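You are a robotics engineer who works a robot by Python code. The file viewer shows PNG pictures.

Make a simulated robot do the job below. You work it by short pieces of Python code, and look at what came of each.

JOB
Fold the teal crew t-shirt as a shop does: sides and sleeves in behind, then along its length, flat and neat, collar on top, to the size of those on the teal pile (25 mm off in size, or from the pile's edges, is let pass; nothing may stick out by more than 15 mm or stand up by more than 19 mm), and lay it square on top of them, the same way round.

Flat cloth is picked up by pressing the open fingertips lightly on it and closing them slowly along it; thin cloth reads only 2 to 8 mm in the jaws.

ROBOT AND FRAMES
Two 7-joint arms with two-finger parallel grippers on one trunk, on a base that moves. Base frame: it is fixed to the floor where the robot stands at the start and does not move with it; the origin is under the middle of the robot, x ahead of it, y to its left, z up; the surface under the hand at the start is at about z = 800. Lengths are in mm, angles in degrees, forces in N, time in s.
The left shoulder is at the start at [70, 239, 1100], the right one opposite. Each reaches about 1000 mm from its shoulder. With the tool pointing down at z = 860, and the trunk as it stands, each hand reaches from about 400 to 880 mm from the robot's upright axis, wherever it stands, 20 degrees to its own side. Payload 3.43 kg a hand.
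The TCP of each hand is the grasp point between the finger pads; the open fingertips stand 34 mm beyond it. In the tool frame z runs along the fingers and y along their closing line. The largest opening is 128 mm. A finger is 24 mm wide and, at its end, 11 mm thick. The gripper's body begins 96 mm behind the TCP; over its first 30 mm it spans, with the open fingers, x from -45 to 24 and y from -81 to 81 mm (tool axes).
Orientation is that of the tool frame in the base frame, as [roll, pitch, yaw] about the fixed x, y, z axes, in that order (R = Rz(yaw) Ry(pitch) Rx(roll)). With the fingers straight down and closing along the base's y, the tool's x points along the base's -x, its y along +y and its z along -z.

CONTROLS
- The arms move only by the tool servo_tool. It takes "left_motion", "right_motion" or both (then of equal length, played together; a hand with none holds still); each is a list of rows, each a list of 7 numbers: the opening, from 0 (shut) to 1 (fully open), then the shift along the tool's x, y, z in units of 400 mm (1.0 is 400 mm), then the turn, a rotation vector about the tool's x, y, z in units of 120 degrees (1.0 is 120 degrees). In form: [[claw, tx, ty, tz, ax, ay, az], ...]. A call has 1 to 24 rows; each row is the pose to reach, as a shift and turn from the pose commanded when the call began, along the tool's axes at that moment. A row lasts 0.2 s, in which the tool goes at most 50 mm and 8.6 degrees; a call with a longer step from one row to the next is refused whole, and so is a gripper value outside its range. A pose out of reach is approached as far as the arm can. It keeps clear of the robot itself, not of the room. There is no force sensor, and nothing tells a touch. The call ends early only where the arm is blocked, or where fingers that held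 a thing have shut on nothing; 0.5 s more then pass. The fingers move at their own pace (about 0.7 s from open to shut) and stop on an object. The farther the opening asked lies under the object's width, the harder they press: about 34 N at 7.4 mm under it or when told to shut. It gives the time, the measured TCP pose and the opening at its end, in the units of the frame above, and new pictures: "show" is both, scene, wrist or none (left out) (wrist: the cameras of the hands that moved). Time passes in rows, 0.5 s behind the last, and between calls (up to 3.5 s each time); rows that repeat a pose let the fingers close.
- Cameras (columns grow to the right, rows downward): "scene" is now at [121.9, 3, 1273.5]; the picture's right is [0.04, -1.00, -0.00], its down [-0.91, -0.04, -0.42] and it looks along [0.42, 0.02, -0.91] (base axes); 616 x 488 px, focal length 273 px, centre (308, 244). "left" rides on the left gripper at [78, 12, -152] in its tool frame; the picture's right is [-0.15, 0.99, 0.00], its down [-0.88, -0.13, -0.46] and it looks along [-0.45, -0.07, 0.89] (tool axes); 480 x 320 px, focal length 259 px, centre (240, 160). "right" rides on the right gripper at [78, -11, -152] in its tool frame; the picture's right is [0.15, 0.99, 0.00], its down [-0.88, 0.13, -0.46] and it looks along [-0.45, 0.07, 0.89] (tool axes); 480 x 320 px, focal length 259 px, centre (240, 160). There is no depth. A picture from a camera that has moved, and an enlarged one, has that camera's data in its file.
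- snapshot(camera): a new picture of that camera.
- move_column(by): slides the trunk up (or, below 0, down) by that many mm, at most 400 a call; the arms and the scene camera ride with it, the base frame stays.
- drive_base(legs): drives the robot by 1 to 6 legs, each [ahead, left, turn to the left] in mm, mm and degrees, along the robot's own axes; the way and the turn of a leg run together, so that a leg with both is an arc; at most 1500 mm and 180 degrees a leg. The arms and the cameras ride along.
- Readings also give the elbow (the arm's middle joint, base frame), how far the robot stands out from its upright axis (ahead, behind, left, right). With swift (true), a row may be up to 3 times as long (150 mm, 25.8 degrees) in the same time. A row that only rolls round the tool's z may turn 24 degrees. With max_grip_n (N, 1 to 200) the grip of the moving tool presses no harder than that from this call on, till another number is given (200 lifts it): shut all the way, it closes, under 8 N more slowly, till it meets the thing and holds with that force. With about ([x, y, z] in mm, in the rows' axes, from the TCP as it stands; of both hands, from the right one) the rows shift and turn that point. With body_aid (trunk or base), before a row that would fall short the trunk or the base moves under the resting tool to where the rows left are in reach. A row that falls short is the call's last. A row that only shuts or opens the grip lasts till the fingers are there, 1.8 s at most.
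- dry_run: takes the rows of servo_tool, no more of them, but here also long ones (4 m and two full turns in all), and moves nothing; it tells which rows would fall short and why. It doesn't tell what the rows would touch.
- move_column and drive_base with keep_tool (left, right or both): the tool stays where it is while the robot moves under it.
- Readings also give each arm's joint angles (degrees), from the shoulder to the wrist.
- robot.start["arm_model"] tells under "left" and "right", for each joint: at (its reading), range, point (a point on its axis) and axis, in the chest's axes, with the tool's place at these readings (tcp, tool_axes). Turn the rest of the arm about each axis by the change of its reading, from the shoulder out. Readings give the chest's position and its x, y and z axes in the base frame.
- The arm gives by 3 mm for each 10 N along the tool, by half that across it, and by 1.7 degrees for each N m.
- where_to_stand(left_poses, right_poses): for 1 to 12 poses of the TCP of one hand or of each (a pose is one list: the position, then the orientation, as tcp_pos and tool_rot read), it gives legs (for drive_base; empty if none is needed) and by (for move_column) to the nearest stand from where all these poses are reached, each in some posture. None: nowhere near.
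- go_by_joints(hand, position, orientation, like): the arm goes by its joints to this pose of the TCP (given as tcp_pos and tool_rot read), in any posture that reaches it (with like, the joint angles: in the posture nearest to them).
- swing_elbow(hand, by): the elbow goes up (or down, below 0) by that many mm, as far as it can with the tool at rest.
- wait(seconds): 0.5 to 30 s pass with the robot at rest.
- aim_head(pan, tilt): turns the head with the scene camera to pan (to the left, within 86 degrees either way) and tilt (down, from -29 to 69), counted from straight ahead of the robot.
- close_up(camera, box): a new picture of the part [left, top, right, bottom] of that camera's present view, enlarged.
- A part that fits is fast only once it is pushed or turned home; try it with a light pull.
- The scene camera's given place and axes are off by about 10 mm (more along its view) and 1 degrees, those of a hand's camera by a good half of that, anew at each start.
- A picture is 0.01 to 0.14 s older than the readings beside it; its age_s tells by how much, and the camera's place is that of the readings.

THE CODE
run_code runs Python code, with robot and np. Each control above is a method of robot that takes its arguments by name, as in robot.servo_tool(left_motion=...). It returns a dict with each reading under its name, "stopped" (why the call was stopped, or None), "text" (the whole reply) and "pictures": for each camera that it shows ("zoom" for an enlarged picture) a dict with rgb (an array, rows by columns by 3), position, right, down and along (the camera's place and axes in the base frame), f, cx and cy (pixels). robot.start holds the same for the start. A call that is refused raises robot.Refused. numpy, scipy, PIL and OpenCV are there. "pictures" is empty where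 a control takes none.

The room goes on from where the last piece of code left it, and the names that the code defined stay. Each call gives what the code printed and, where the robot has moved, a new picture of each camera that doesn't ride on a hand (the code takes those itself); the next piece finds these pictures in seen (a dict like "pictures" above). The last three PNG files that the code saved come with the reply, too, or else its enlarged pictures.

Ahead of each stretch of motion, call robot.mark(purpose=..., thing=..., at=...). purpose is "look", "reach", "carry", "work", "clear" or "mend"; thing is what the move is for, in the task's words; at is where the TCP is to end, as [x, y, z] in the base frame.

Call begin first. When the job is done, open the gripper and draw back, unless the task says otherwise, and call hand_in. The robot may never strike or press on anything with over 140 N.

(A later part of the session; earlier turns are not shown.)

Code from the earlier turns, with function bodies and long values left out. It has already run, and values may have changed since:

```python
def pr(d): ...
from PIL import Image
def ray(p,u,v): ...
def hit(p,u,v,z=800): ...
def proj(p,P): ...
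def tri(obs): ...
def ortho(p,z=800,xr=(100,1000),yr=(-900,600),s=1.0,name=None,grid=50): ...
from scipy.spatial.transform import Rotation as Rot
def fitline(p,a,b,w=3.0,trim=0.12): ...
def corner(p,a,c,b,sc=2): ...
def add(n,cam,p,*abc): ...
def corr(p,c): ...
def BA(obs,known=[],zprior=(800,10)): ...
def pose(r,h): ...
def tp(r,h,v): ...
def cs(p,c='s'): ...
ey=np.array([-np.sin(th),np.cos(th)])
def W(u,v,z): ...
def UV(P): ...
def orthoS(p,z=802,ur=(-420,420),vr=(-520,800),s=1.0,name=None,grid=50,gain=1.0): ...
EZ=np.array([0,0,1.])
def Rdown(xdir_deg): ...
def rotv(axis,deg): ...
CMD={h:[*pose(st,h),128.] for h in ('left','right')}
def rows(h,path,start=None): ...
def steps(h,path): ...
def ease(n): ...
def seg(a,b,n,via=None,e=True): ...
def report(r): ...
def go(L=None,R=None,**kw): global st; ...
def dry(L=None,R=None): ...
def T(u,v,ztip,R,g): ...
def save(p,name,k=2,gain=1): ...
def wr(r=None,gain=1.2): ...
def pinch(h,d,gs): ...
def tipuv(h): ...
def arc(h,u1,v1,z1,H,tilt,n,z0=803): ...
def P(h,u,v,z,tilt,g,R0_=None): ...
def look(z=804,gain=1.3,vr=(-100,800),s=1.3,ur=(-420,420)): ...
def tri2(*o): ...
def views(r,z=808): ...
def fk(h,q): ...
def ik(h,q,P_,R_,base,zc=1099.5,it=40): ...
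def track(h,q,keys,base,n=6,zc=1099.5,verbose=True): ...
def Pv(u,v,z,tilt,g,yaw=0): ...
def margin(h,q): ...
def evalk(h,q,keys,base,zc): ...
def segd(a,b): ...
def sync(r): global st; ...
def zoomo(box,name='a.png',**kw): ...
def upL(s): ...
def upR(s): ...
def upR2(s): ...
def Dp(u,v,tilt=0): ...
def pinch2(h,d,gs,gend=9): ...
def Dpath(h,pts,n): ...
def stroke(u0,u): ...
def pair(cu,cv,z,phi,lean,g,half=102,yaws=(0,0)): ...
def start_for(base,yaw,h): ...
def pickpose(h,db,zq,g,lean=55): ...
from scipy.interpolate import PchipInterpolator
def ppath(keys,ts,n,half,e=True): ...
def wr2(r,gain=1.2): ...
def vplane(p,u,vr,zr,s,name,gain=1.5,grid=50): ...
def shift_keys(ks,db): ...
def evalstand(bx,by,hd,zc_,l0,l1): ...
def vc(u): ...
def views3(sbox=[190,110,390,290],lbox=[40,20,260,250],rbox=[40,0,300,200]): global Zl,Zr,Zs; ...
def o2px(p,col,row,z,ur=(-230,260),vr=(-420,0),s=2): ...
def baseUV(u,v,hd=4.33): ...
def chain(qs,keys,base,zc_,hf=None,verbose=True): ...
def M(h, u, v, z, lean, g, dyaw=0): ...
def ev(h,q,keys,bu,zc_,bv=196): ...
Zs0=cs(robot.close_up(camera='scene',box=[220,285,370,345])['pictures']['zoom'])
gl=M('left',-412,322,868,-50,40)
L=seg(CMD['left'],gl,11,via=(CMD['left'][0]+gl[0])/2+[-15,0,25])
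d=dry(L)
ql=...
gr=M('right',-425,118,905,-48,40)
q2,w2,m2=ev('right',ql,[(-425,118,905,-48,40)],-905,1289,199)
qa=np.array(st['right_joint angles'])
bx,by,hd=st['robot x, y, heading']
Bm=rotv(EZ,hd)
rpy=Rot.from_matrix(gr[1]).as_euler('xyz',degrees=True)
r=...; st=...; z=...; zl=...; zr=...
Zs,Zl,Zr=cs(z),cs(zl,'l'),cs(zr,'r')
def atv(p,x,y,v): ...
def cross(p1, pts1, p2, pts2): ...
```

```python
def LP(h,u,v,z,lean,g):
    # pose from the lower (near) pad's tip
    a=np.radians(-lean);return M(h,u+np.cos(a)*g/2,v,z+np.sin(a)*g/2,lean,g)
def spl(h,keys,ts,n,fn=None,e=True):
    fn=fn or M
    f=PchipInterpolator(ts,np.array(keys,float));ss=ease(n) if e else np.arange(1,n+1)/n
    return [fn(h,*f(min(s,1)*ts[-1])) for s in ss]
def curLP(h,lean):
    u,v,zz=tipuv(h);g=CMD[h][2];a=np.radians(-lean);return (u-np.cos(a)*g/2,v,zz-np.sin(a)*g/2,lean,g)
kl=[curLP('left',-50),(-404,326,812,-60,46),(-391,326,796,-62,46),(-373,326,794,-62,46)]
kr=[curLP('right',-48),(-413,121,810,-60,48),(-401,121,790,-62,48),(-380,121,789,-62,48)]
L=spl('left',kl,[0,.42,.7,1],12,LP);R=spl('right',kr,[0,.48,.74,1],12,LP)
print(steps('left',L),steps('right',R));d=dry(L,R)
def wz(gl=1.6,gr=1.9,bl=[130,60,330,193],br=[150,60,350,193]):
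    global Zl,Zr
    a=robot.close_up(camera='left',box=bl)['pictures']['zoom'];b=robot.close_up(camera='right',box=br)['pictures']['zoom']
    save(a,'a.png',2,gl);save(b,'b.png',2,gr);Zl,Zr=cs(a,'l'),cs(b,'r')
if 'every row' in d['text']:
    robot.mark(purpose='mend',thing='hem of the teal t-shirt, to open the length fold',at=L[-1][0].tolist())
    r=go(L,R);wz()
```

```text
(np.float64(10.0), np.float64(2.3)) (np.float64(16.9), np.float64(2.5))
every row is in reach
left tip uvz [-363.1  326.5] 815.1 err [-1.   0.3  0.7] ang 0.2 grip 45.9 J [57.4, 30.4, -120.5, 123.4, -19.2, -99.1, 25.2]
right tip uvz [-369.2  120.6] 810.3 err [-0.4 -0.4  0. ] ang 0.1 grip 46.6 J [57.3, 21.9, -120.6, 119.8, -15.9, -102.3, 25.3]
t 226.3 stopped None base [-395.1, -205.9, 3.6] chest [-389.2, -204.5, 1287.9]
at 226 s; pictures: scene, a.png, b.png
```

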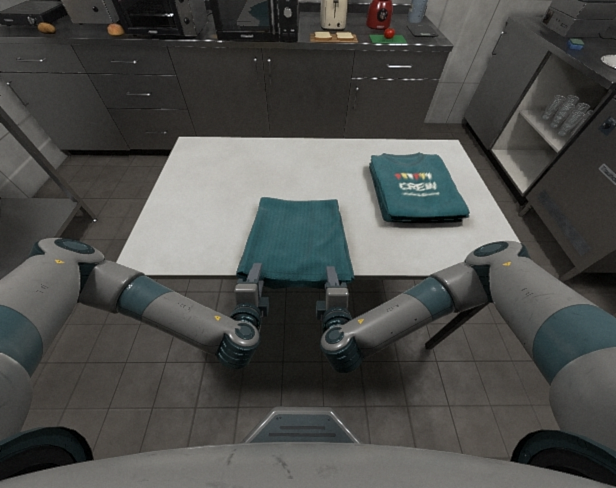

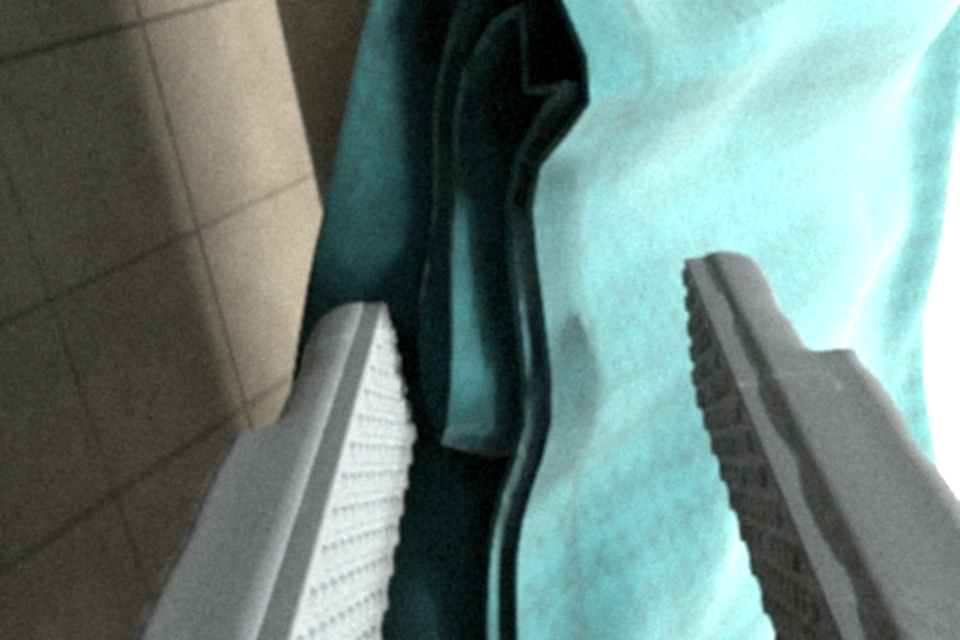

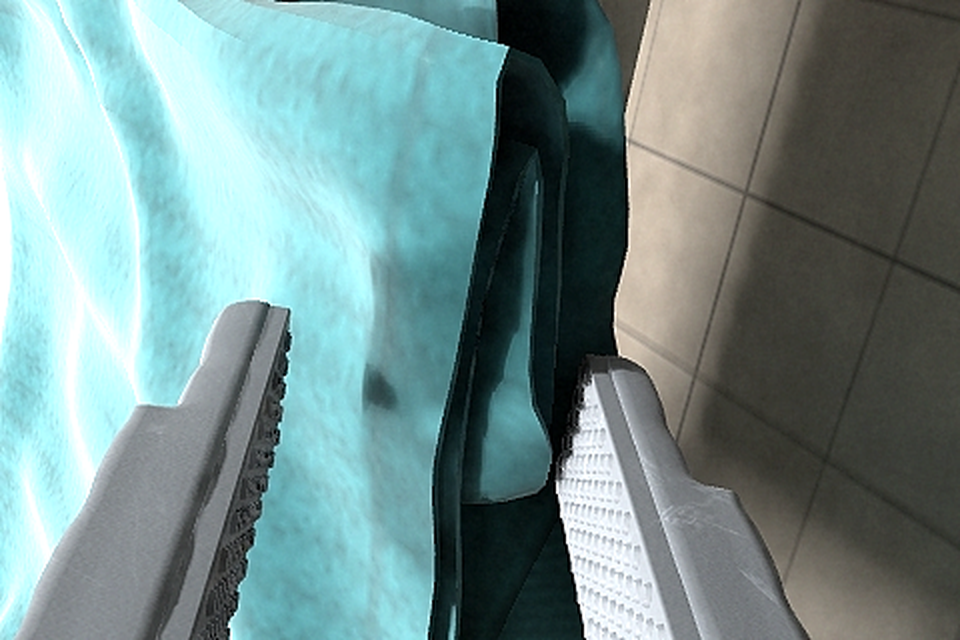

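```python
kl=[(-368,326,798,-62,44),(-364,326,805,-62,38),(-359,326,812,-62,30),(-355,326,816,-62,22),(-353,326,818,-62,14),(-353,326,819,-62,0),(-353,326,820,-62,0),(-353,326,820,-62,0)]
kr=[(-372,121,793,-62,46),(-367,121,801,-62,40),(-364,121,808,-62,31),(-361,121,813,-62,22),(-360,121,816,-62,14),(-360,121,818,-62,0),(-360,121,820,-62,0),(-360,121,820,-62,0)]
L=[LP('left',*k) for k in kl];R=[LP('right',*k) for k in kr]
print(steps('left',L),steps('right',R));d=dry(L,R)
if 'every row' in d['text']:
    r=go(L,R);wz()
    z=robot.close_up(camera='scene',box=[230,230,370,310])['pictures']['zoom'];save(z,'z.png',2,2.0)
```

```text
(np.float64(6.1), np.float64(0.0)) (np.float64(8.2), np.float64(0.0))
every row is in reach
left tip uvz [-353.4  326.5] 820.4 err [-0.4  0.4  0.4] ang 0.2 grip 5.9 J [58.2, 30.8, -119.5, 123.3, -17.9, -97.9, 24.5]
right tip uvz [-359.7  120.7] 819.5 err [ 0.4 -0.2 -0.5] ang 0.2 grip 7.0 J [58.3, 22.4, -119.3, 120.4, -14.6, -101.6, 24.3]
t 228.1 stopped None base [-395.1, -205.9, 3.6] chest [-389.1, -204.4, 1287.9]
at 228 s; pictures: scene, a.png, b.png, z.png
```

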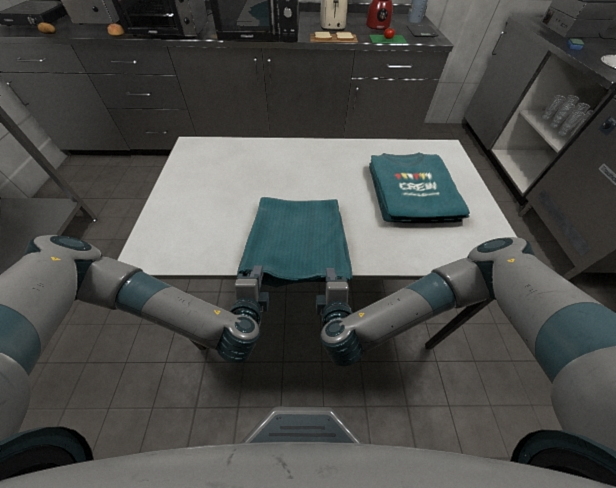

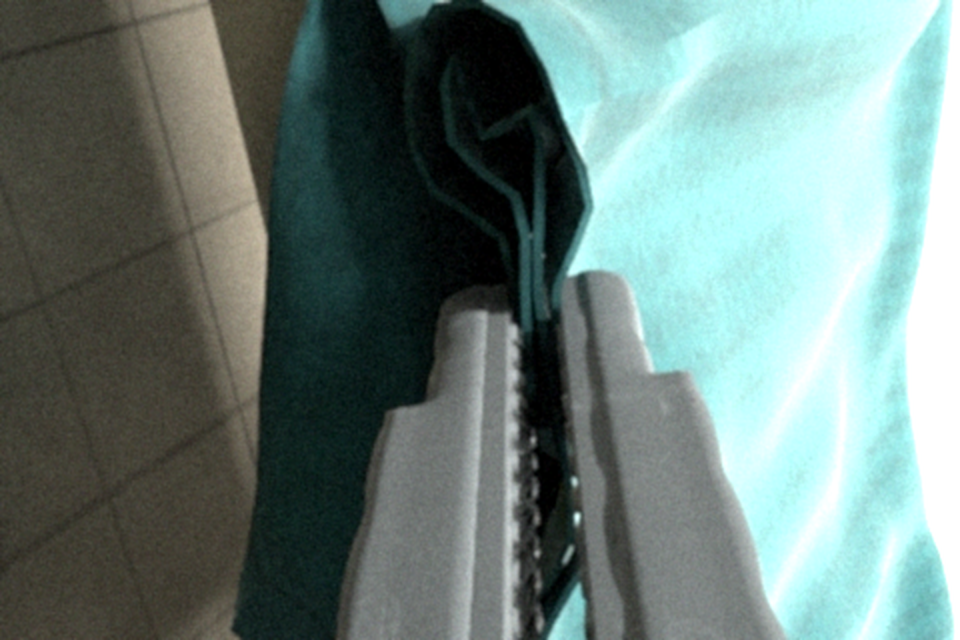

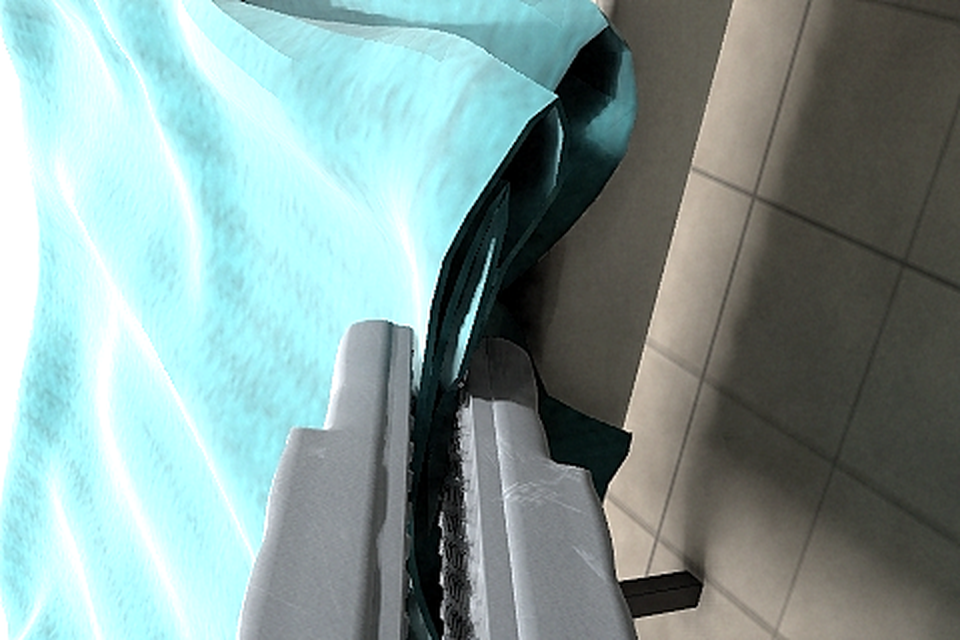

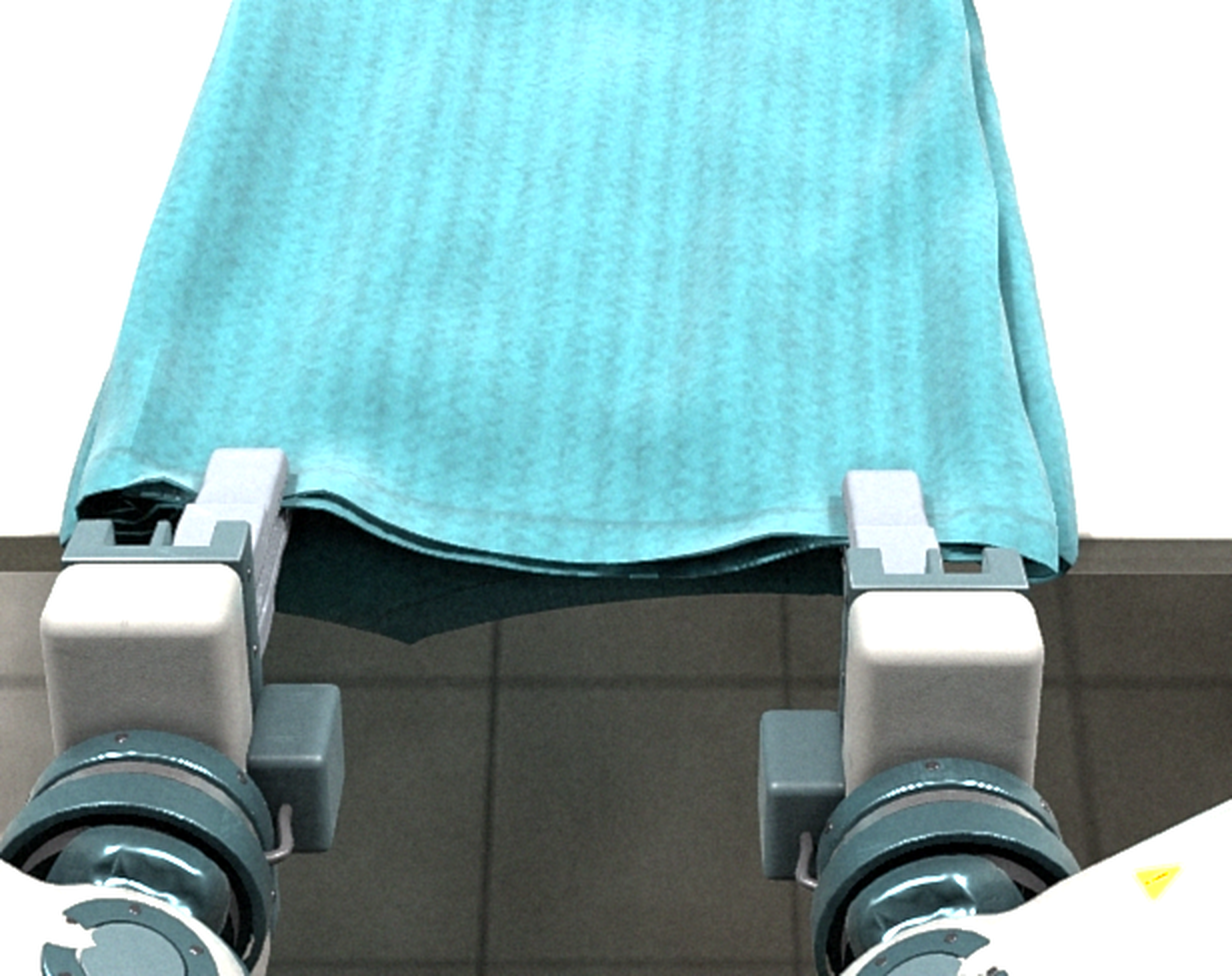

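```python
L=spl('left',[(*tipuv('left'),-62,0),(-335,326,865,-56,0)],[0,1],5);R=spl('right',[(*tipuv('right'),-62,0),(-342,121,865,-56,0)],[0,1],5)
robot.mark(purpose='mend',thing='open the hem half of the teal t-shirt',at=M('left',262,326,815,0,0)[0].tolist())
r=go(L,R);wz(bl=[60,40,330,220],br=[150,40,420,220],gl=2.2,gr=2.2)
z=robot.close_up(camera='scene',box=[230,230,370,310])['pictures']['zoom'];save(z,'z.png',2,2.0)
```

```text
left tip uvz [-336.2  326.2] 864.8 err [-1.2  0.1 -0.2] ang 0.2 grip 5.9 J [64.9, 32.9, -114.6, 129.1, -4.9, -96.1, 20.6]
right tip uvz [-342.3  121. ] 865.0 err [-0.4 -0.  -0.1] ang 0.3 grip 7.0 J [64.3, 24.3, -113.6, 126.1, -2.4, -100.2, 20.4]
t 229.6 stopped None base [-395.1, -205.9, 3.6] chest [-388.8, -204.4, 1287.7]
at 230 s; pictures: scene, a.png, b.png, z.png
```

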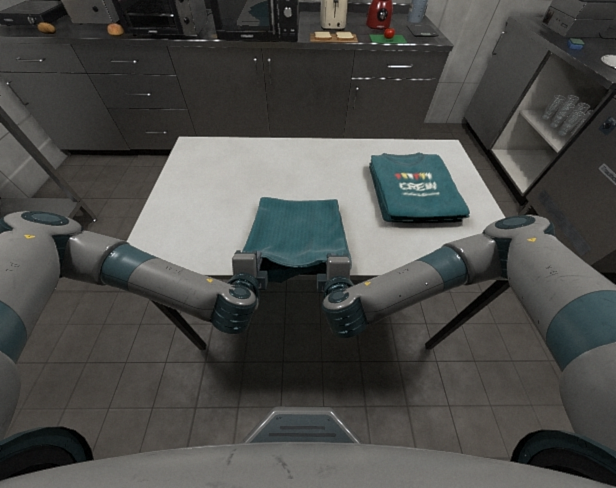

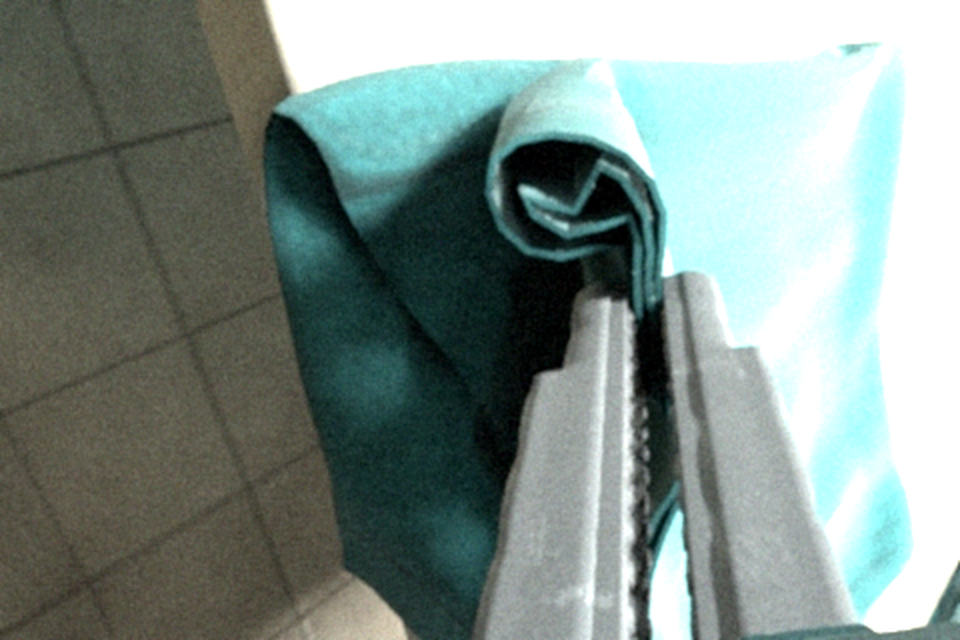

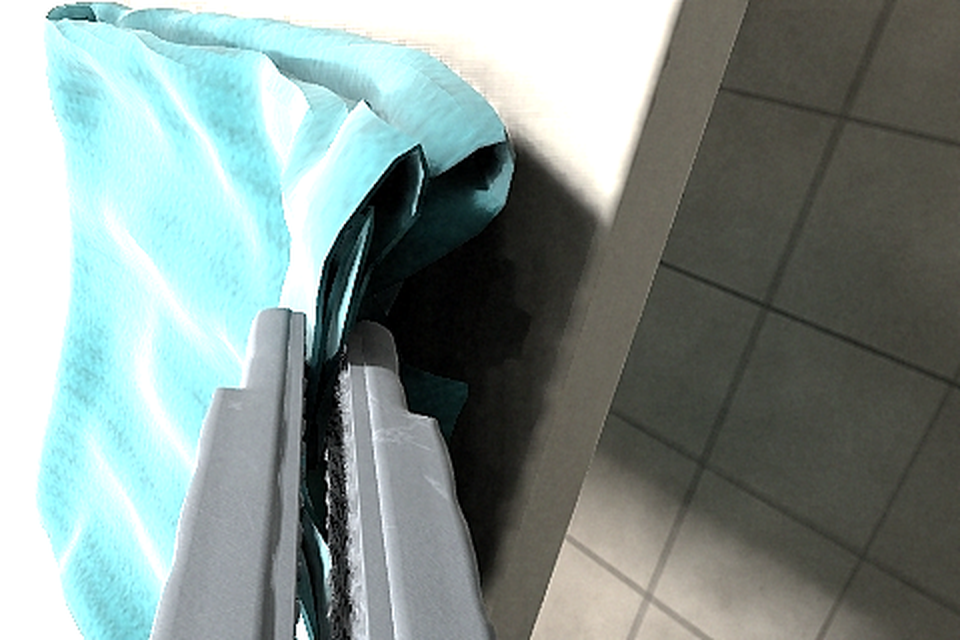

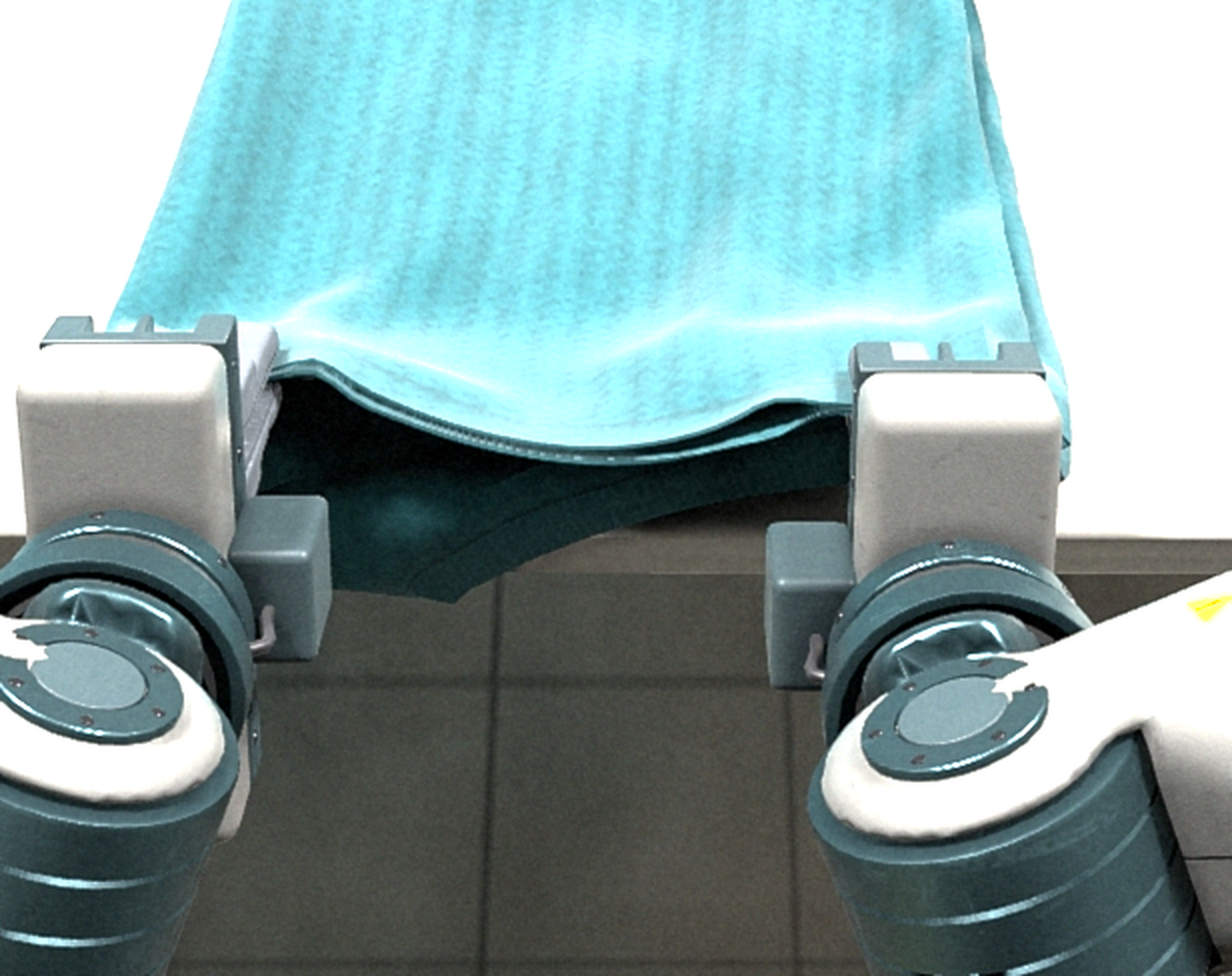

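```python
u_,v_,z_=tipuv('right');a=np.radians(56);lu,lz=u_-np.cos(a)*3.5,z_-np.sin(a)*3.5
R=[LP('right',lu+1,v_,lz-2,-60,10),LP('right',lu+2,v_,lz-3,-64,16),LP('right',lu+2,v_,lz-3,-64,16)]
print(steps('right',R));d=dry(None,R)
if 'every row' in d['text']:
    robot.mark(purpose='mend',thing='free the collar half from the right grip',at=R[-1][0].tolist())
    r=go(None,R);wz(bl=[60,40,330,220],br=[150,40,420,220],gl=2.2,gr=2.6)
    z=robot.close_up(camera='scene',box=[230,230,370,310])['pictures']['zoom'];save(z,'z.png',2,2.0)
```

```text
(np.float64(2.6), np.float64(4.0))
every row is in reach
left tip uvz [-336.1  326.2] 864.9 err [-1.1  0.1 -0.1] ang 0.2 grip 5.9 J [64.8, 32.9, -114.6, 129.0, -4.9, -96.1, 20.6]
right tip uvz [-338.3  120.4] 866.6 err [ 0.2 -0.5  0.4] ang 0.4 grip 15.9 J [62.3, 23.3, -117.0, 124.0, -12.4, -103.0, 21.7]
t 230.6 stopped None base [-395.1, -205.9, 3.6] chest [-388.9, -204.3, 1287.7]
at 231 s; pictures: scene, a.png, b.png, z.png
```

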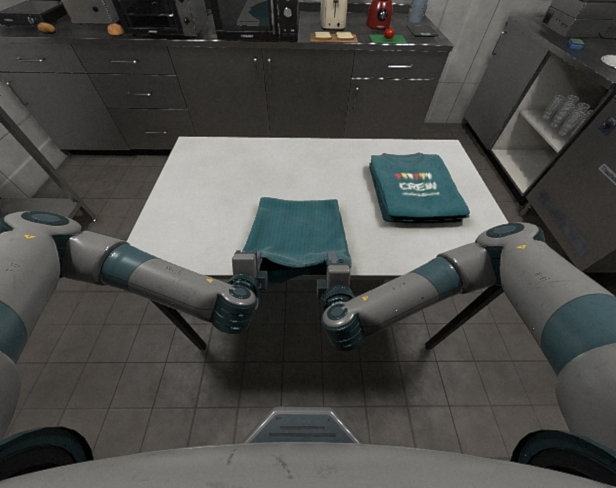

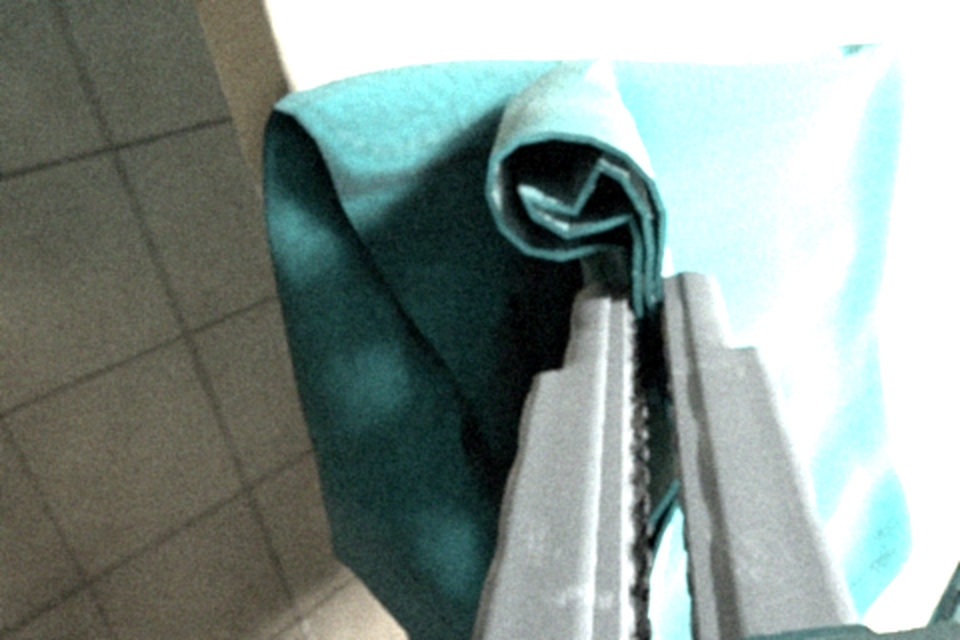

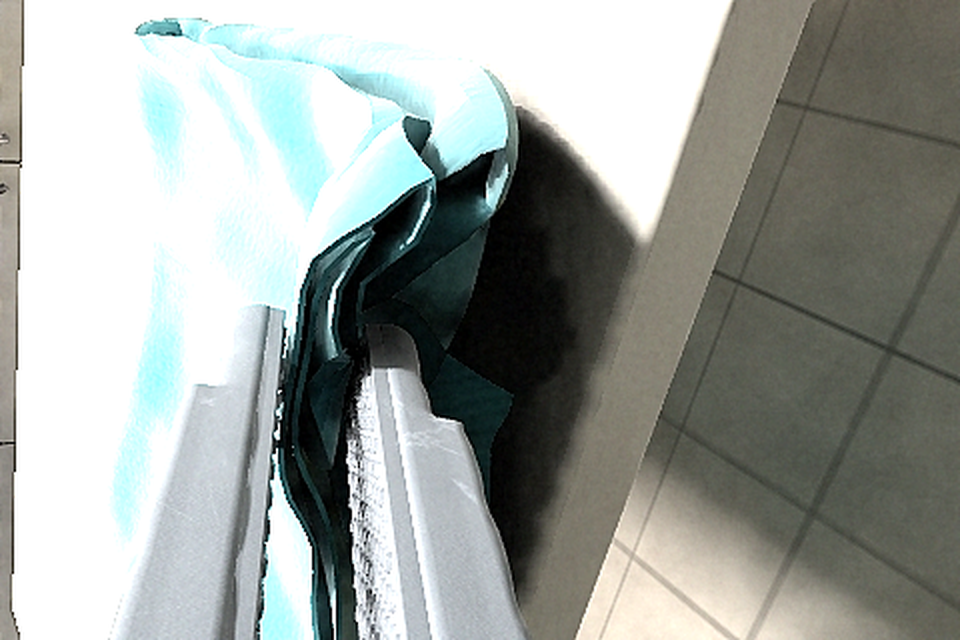

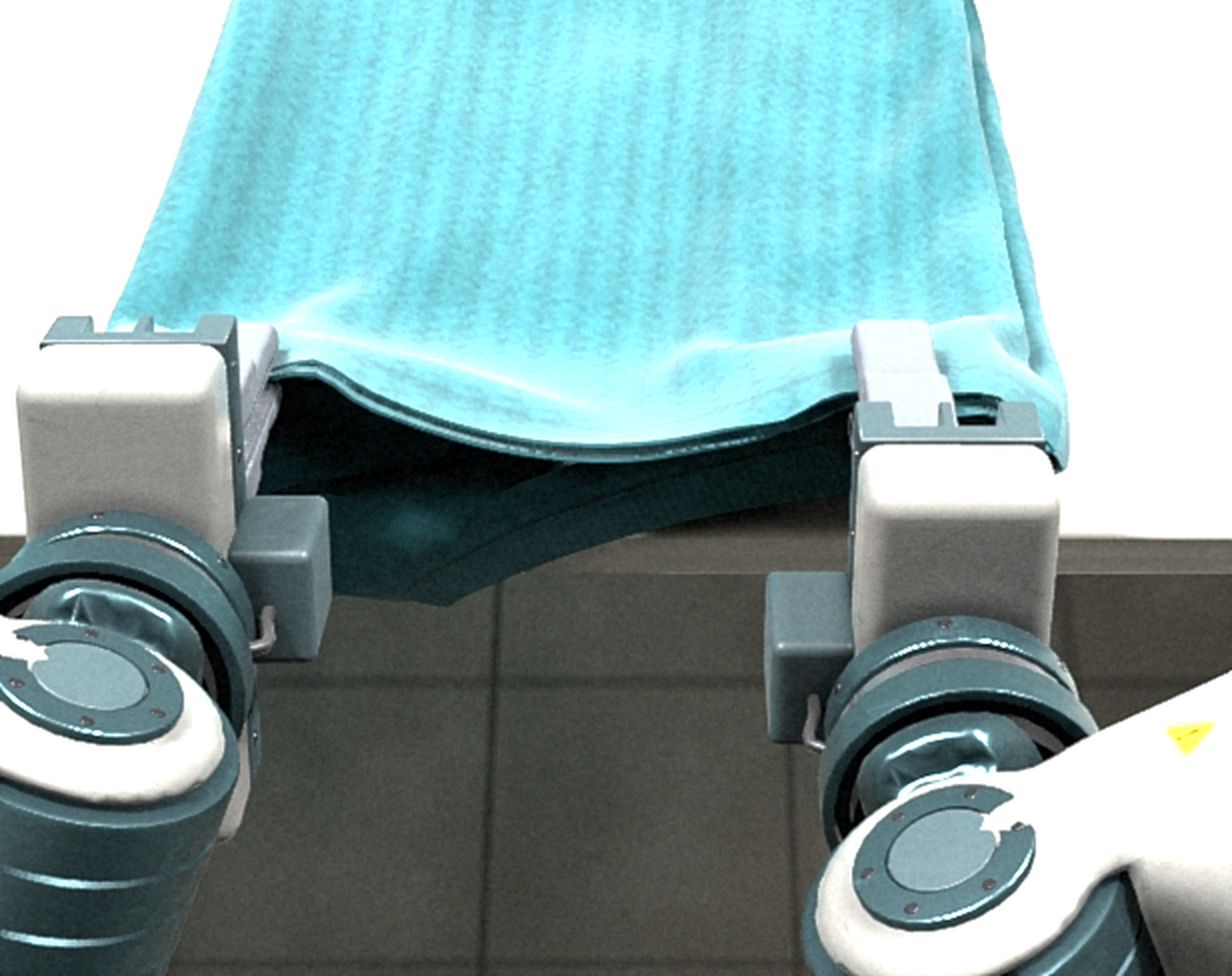

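```python
b=robot.close_up(camera='right',box=[215,95,315,190])['pictures']['zoom']
im=(np.clip(b['rgb']/255.*1.6,0,1)**0.5*255).astype(np.uint8);Image.fromarray(im).resize((1200,800),Image.LANCZOS).save('b.png')
a=robot.close_up(camera='left',box=[120,150,330,290])['pictures']['zoom']
im=(np.clip(a['rgb']/255.*1.6,0,1)**0.55*255).astype(np.uint8);Image.fromarray(im).resize((960,640),Image.LANCZOS).save('a.png')
z=robot.close_up(camera='scene',box=[265,245,345,290])['pictures']['zoom']
im=(np.clip(z['rgb']/255.*1.8,0,1)**0.55*255).astype(np.uint8);Image.fromarray(im).resize((1232,976),Image.LANCZOS).save('z.png')
```

```text
at 231 s; pictures: b.png, a.png, z.png
```

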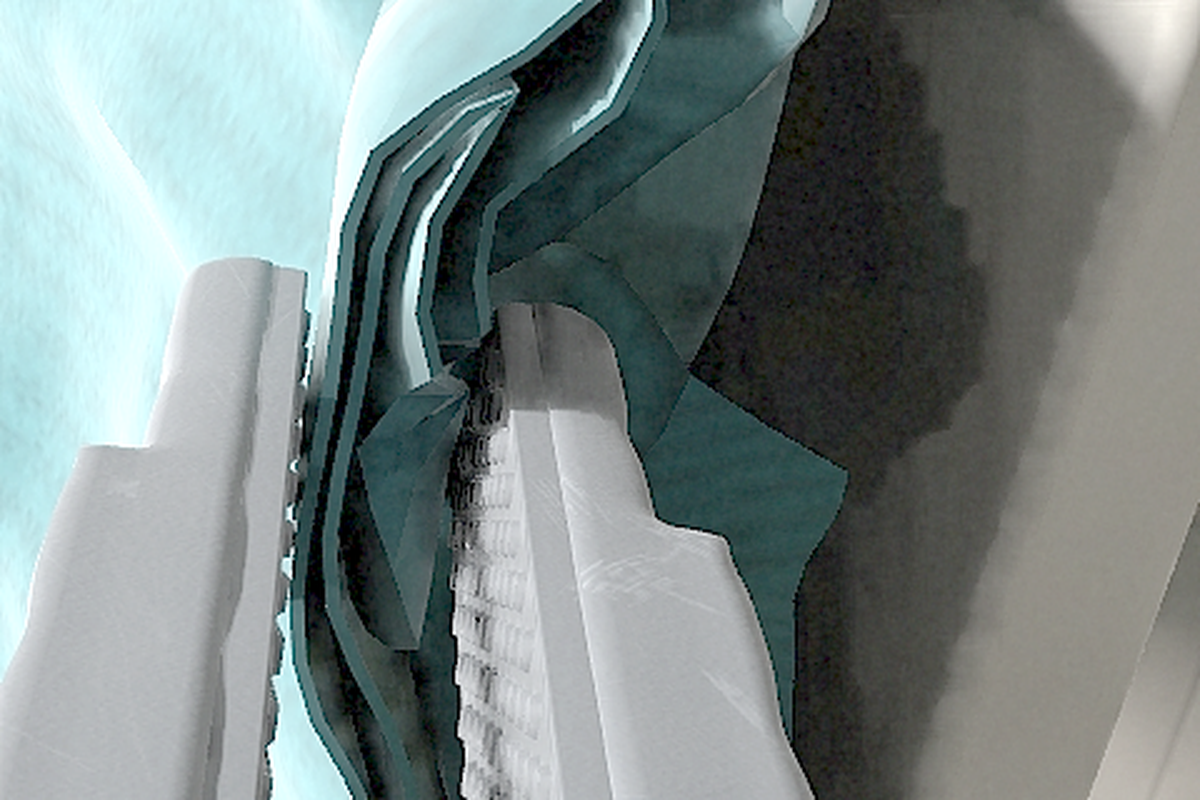

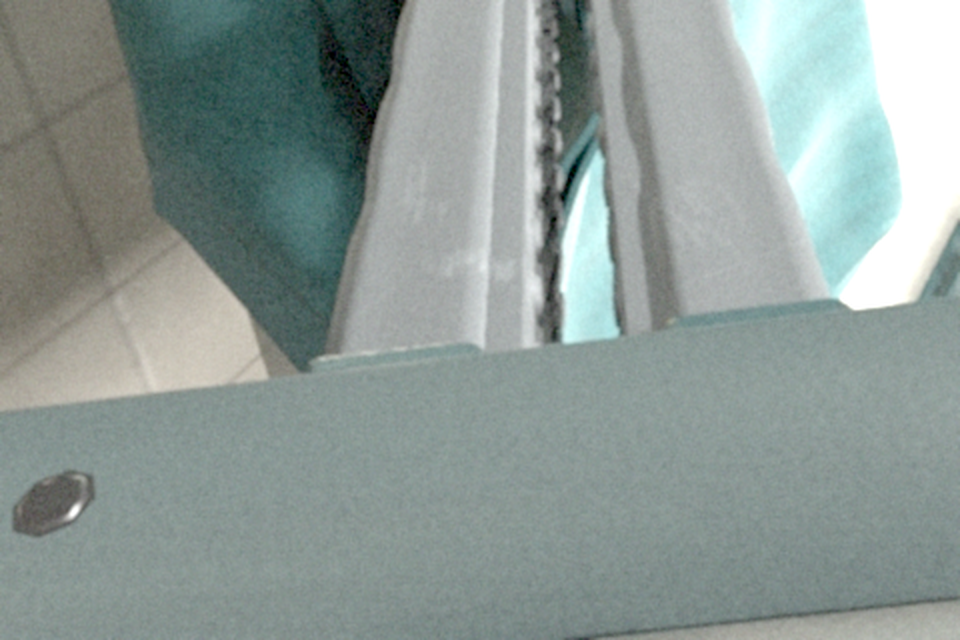

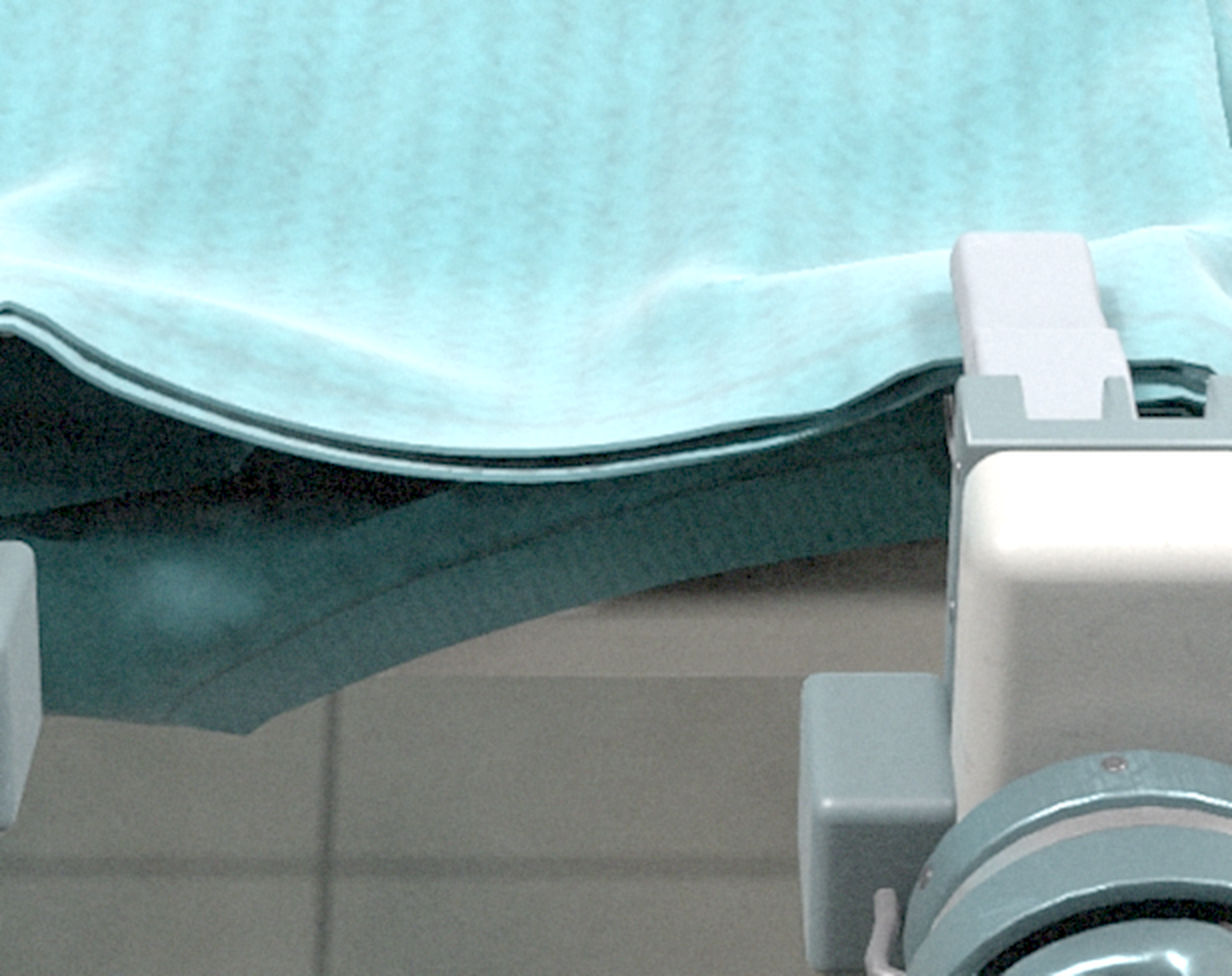

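```python
k0=curLP('right',-64)
kr=[k0,(-358,120,830,-64,24),(-376,119,808,-60,36),(-398,116,806,-58,40),(-408,112,810,-60,40)]
R=spl('right',kr,[0,.33,.62,.86,1],10,LP);print(steps('right',R));d=dry(None,R)
def gam(p,name,g=1.5,gm=0.6,k=2):
    im=(np.clip(p['rgb']/255.*g,0,1)**gm*255).astype(np.uint8);Image.fromarray(im).resize((im.shape[1]*k,im.shape[0]*k),Image.LANCZOS).save(name)
if 'every row' in d['text']:
    r=go(None,R)
    b=robot.close_up(camera='right',box=[170,40,380,200])['pictures']['zoom'];gam(b,'b.png',1.3);Zr=cs(b,'r')
    z=robot.close_up(camera='scene',box=[270,235,370,305])['pictures']['zoom'];gam(z,'z.png',1.6);Zs=cs(z)
```

```text
(np.float64(10.6), np.float64(2.1))
every row is in reach
left tip uvz [-336.1  326.2] 864.7 err [-1.1  0.1 -0.3] ang 0.2 grip 5.9 J [64.9, 32.9, -114.6, 129.0, -4.9, -96.0, 20.6]
right tip uvz [-397.5  111.6] 827.4 err [ 0.5 -0.3  0.2] ang 0.1 grip 39.6 J [56.3, 23.8, -119.3, 126.5, -15.7, -106.1, 22.6]
t 233.4 stopped None base [-395.1, -205.9, 3.6] chest [-389.1, -204.5, 1287.5]
at 233 s; pictures: scene, b.png, z.png
```

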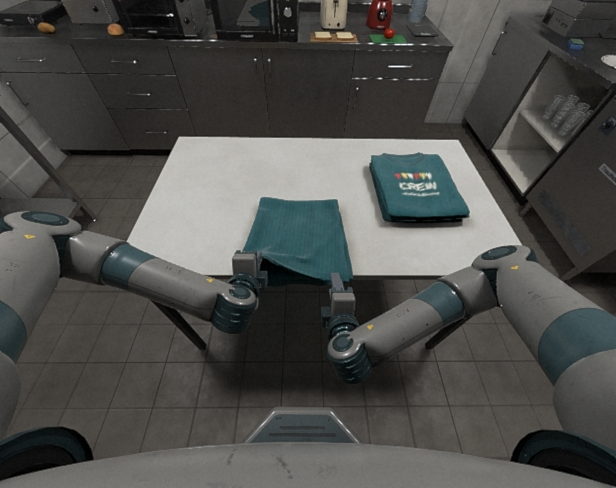

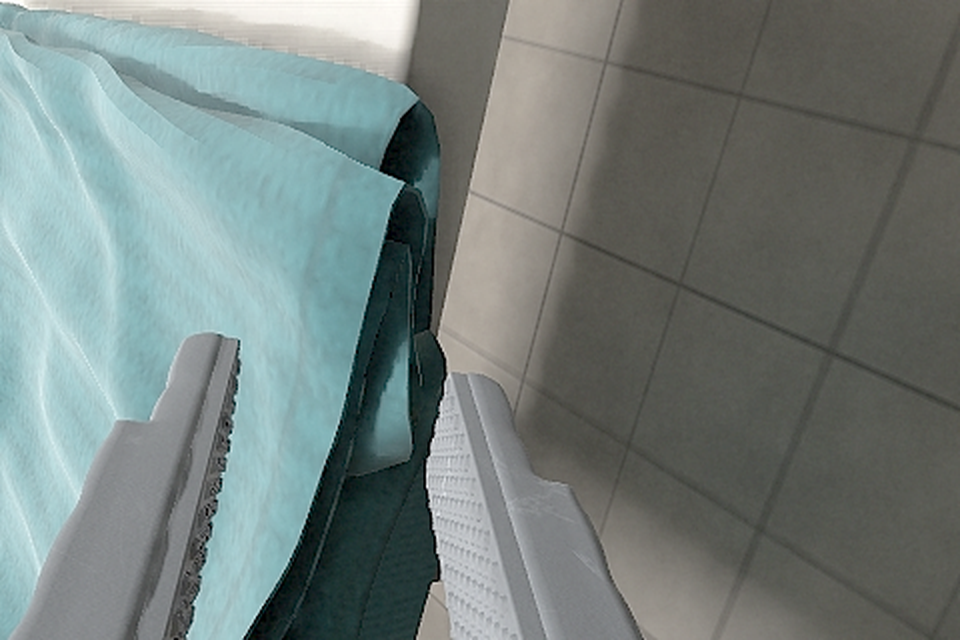

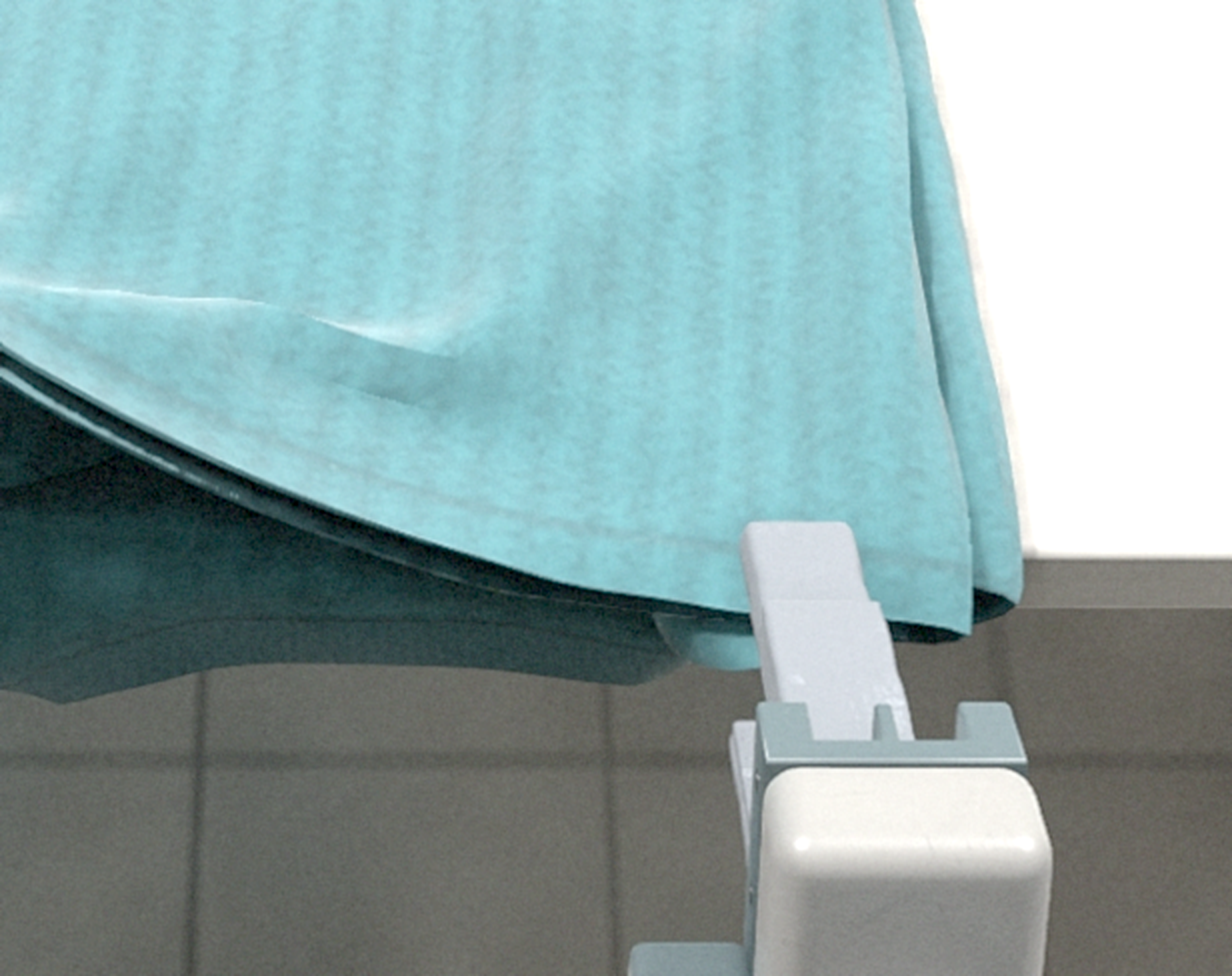

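```python
print('hem R corner',tri2((Zs,970,633),(Zr,403,183)))
print('flap corner',tri2((Zs,692,662),(Zr,410,458)),'flap root',tri2((Zs,657,617),(Zr,347,477)))
print('panel edge');cross(Zr,[(375,280),(355,380),(335,470)],Zs,[(400,535),(540,575),(660,598),(745,610),(890,622),(970,633)])
print('shoulder corner',tri2((Zs,1016,597),(Zr,420,103)))
print('collar edge');cross(Zr,[(437,578),(445,350)],Zs,[(400,665),(550,680),(635,685),(690,665),(900,640)])
for v in (100,112,125): print(v,atv(Zr,411,330,v),atv(Zr,411,400,v))
```

```text
hem R corner (array([-388.5,   69. ]), np.float64(815.0), [array([ 0.4, -0.3]), array([0.3, 0.6])])
flap corner (array([-386.3,  131.5]), np.float64(797.4), [array([ 0.4, -0.6]), array([0.5, 0.6])]) flap root (array([-379.6,  139.5]), np.float64(808.3), [array([ 1.7, -2.3]), array([1.7, 2.3])])
panel edge
    (array([-386.4,   88.7]), np.float64(816.3)) 0.1
    (array([-383.3,  112. ]), np.float64(814.6)) 0.0
    (array([-378.7,  136.5]), np.float64(812.5)) 0.0
shoulder corner (array([-373.2,   55.7]), np.float64(804.1), [array([-0.8,  0.5]), array([-0.4, -1.1])])
collar edge
    (array([-376.6,  174.8]), np.float64(772.6)) 0.0
    (array([-379.7,  107.6]), np.float64(789.1)) 0.4
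100 (array([-385.9,  100. ]), np.float64(804.4)) (array([-418.8,  100. ]), np.float64(826.3))
112 (array([-356.2,  112. ]), np.float64(782.0)) (array([-395.,  112.]), np.float64(807.7))
125 (array([-324.1,  125. ]), np.float64(757.6)) (array([-369.1,  125. ]), np.float64(787.5))
at 233 s; pictures: none, as the robot has not moved
```

```python
kr=[(-401,113,802,-62,40),(-394,114,795,-62,42),(-385,114,793,-62,42),(-383,114,795,-62,42),(-382,114,802,-62,38),(-378,114,810,-62,32),(-372,114,816,-62,26),(-366,114,819,-62,20),(-364,114,821,-62,14),(-364,114,823,-62,0),(-364,114,824,-62,0),(-364,114,824,-62,0)]
R=[LP('right',*k) for k in kr];print(steps('right',R));d=dry(None,R)
if 'every row' in d['text']:
    robot.mark(purpose='mend',thing='right hem corner of the teal t-shirt',at=R[-1][0].tolist())
    r=go(None,R)
    b=robot.close_up(camera='right',box=[170,40,380,200])['pictures']['zoom'];gam(b,'b.png',1.3);Zr=cs(b,'r')
    z=robot.close_up(camera='scene',box=[270,235,370,305])['pictures']['zoom'];gam(z,'z.png',1.6);Zs=cs(z)
```

```text
(np.float64(10.5), np.float64(2.0))
every row is in reach
left tip uvz [-336.1  326.1] 864.9 err [-1.1  0.  -0.1] ang 0.2 grip 5.9 J [64.9, 32.9, -114.6, 129.1, -4.8, -96.1, 20.6]
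right tip uvz [-364.1  113.6] 823.4 err [-0.1 -0.2 -0.7] ang 0.3 grip 5.9 J [55.9, 24.5, -116.6, 121.8, -17.1, -101.5, 21.0]
t 236.5 stopped None base [-395.1, -205.9, 3.6] chest [-389.1, -204.5, 1287.1]
at 237 s; pictures: scene, b.png, z.png
```

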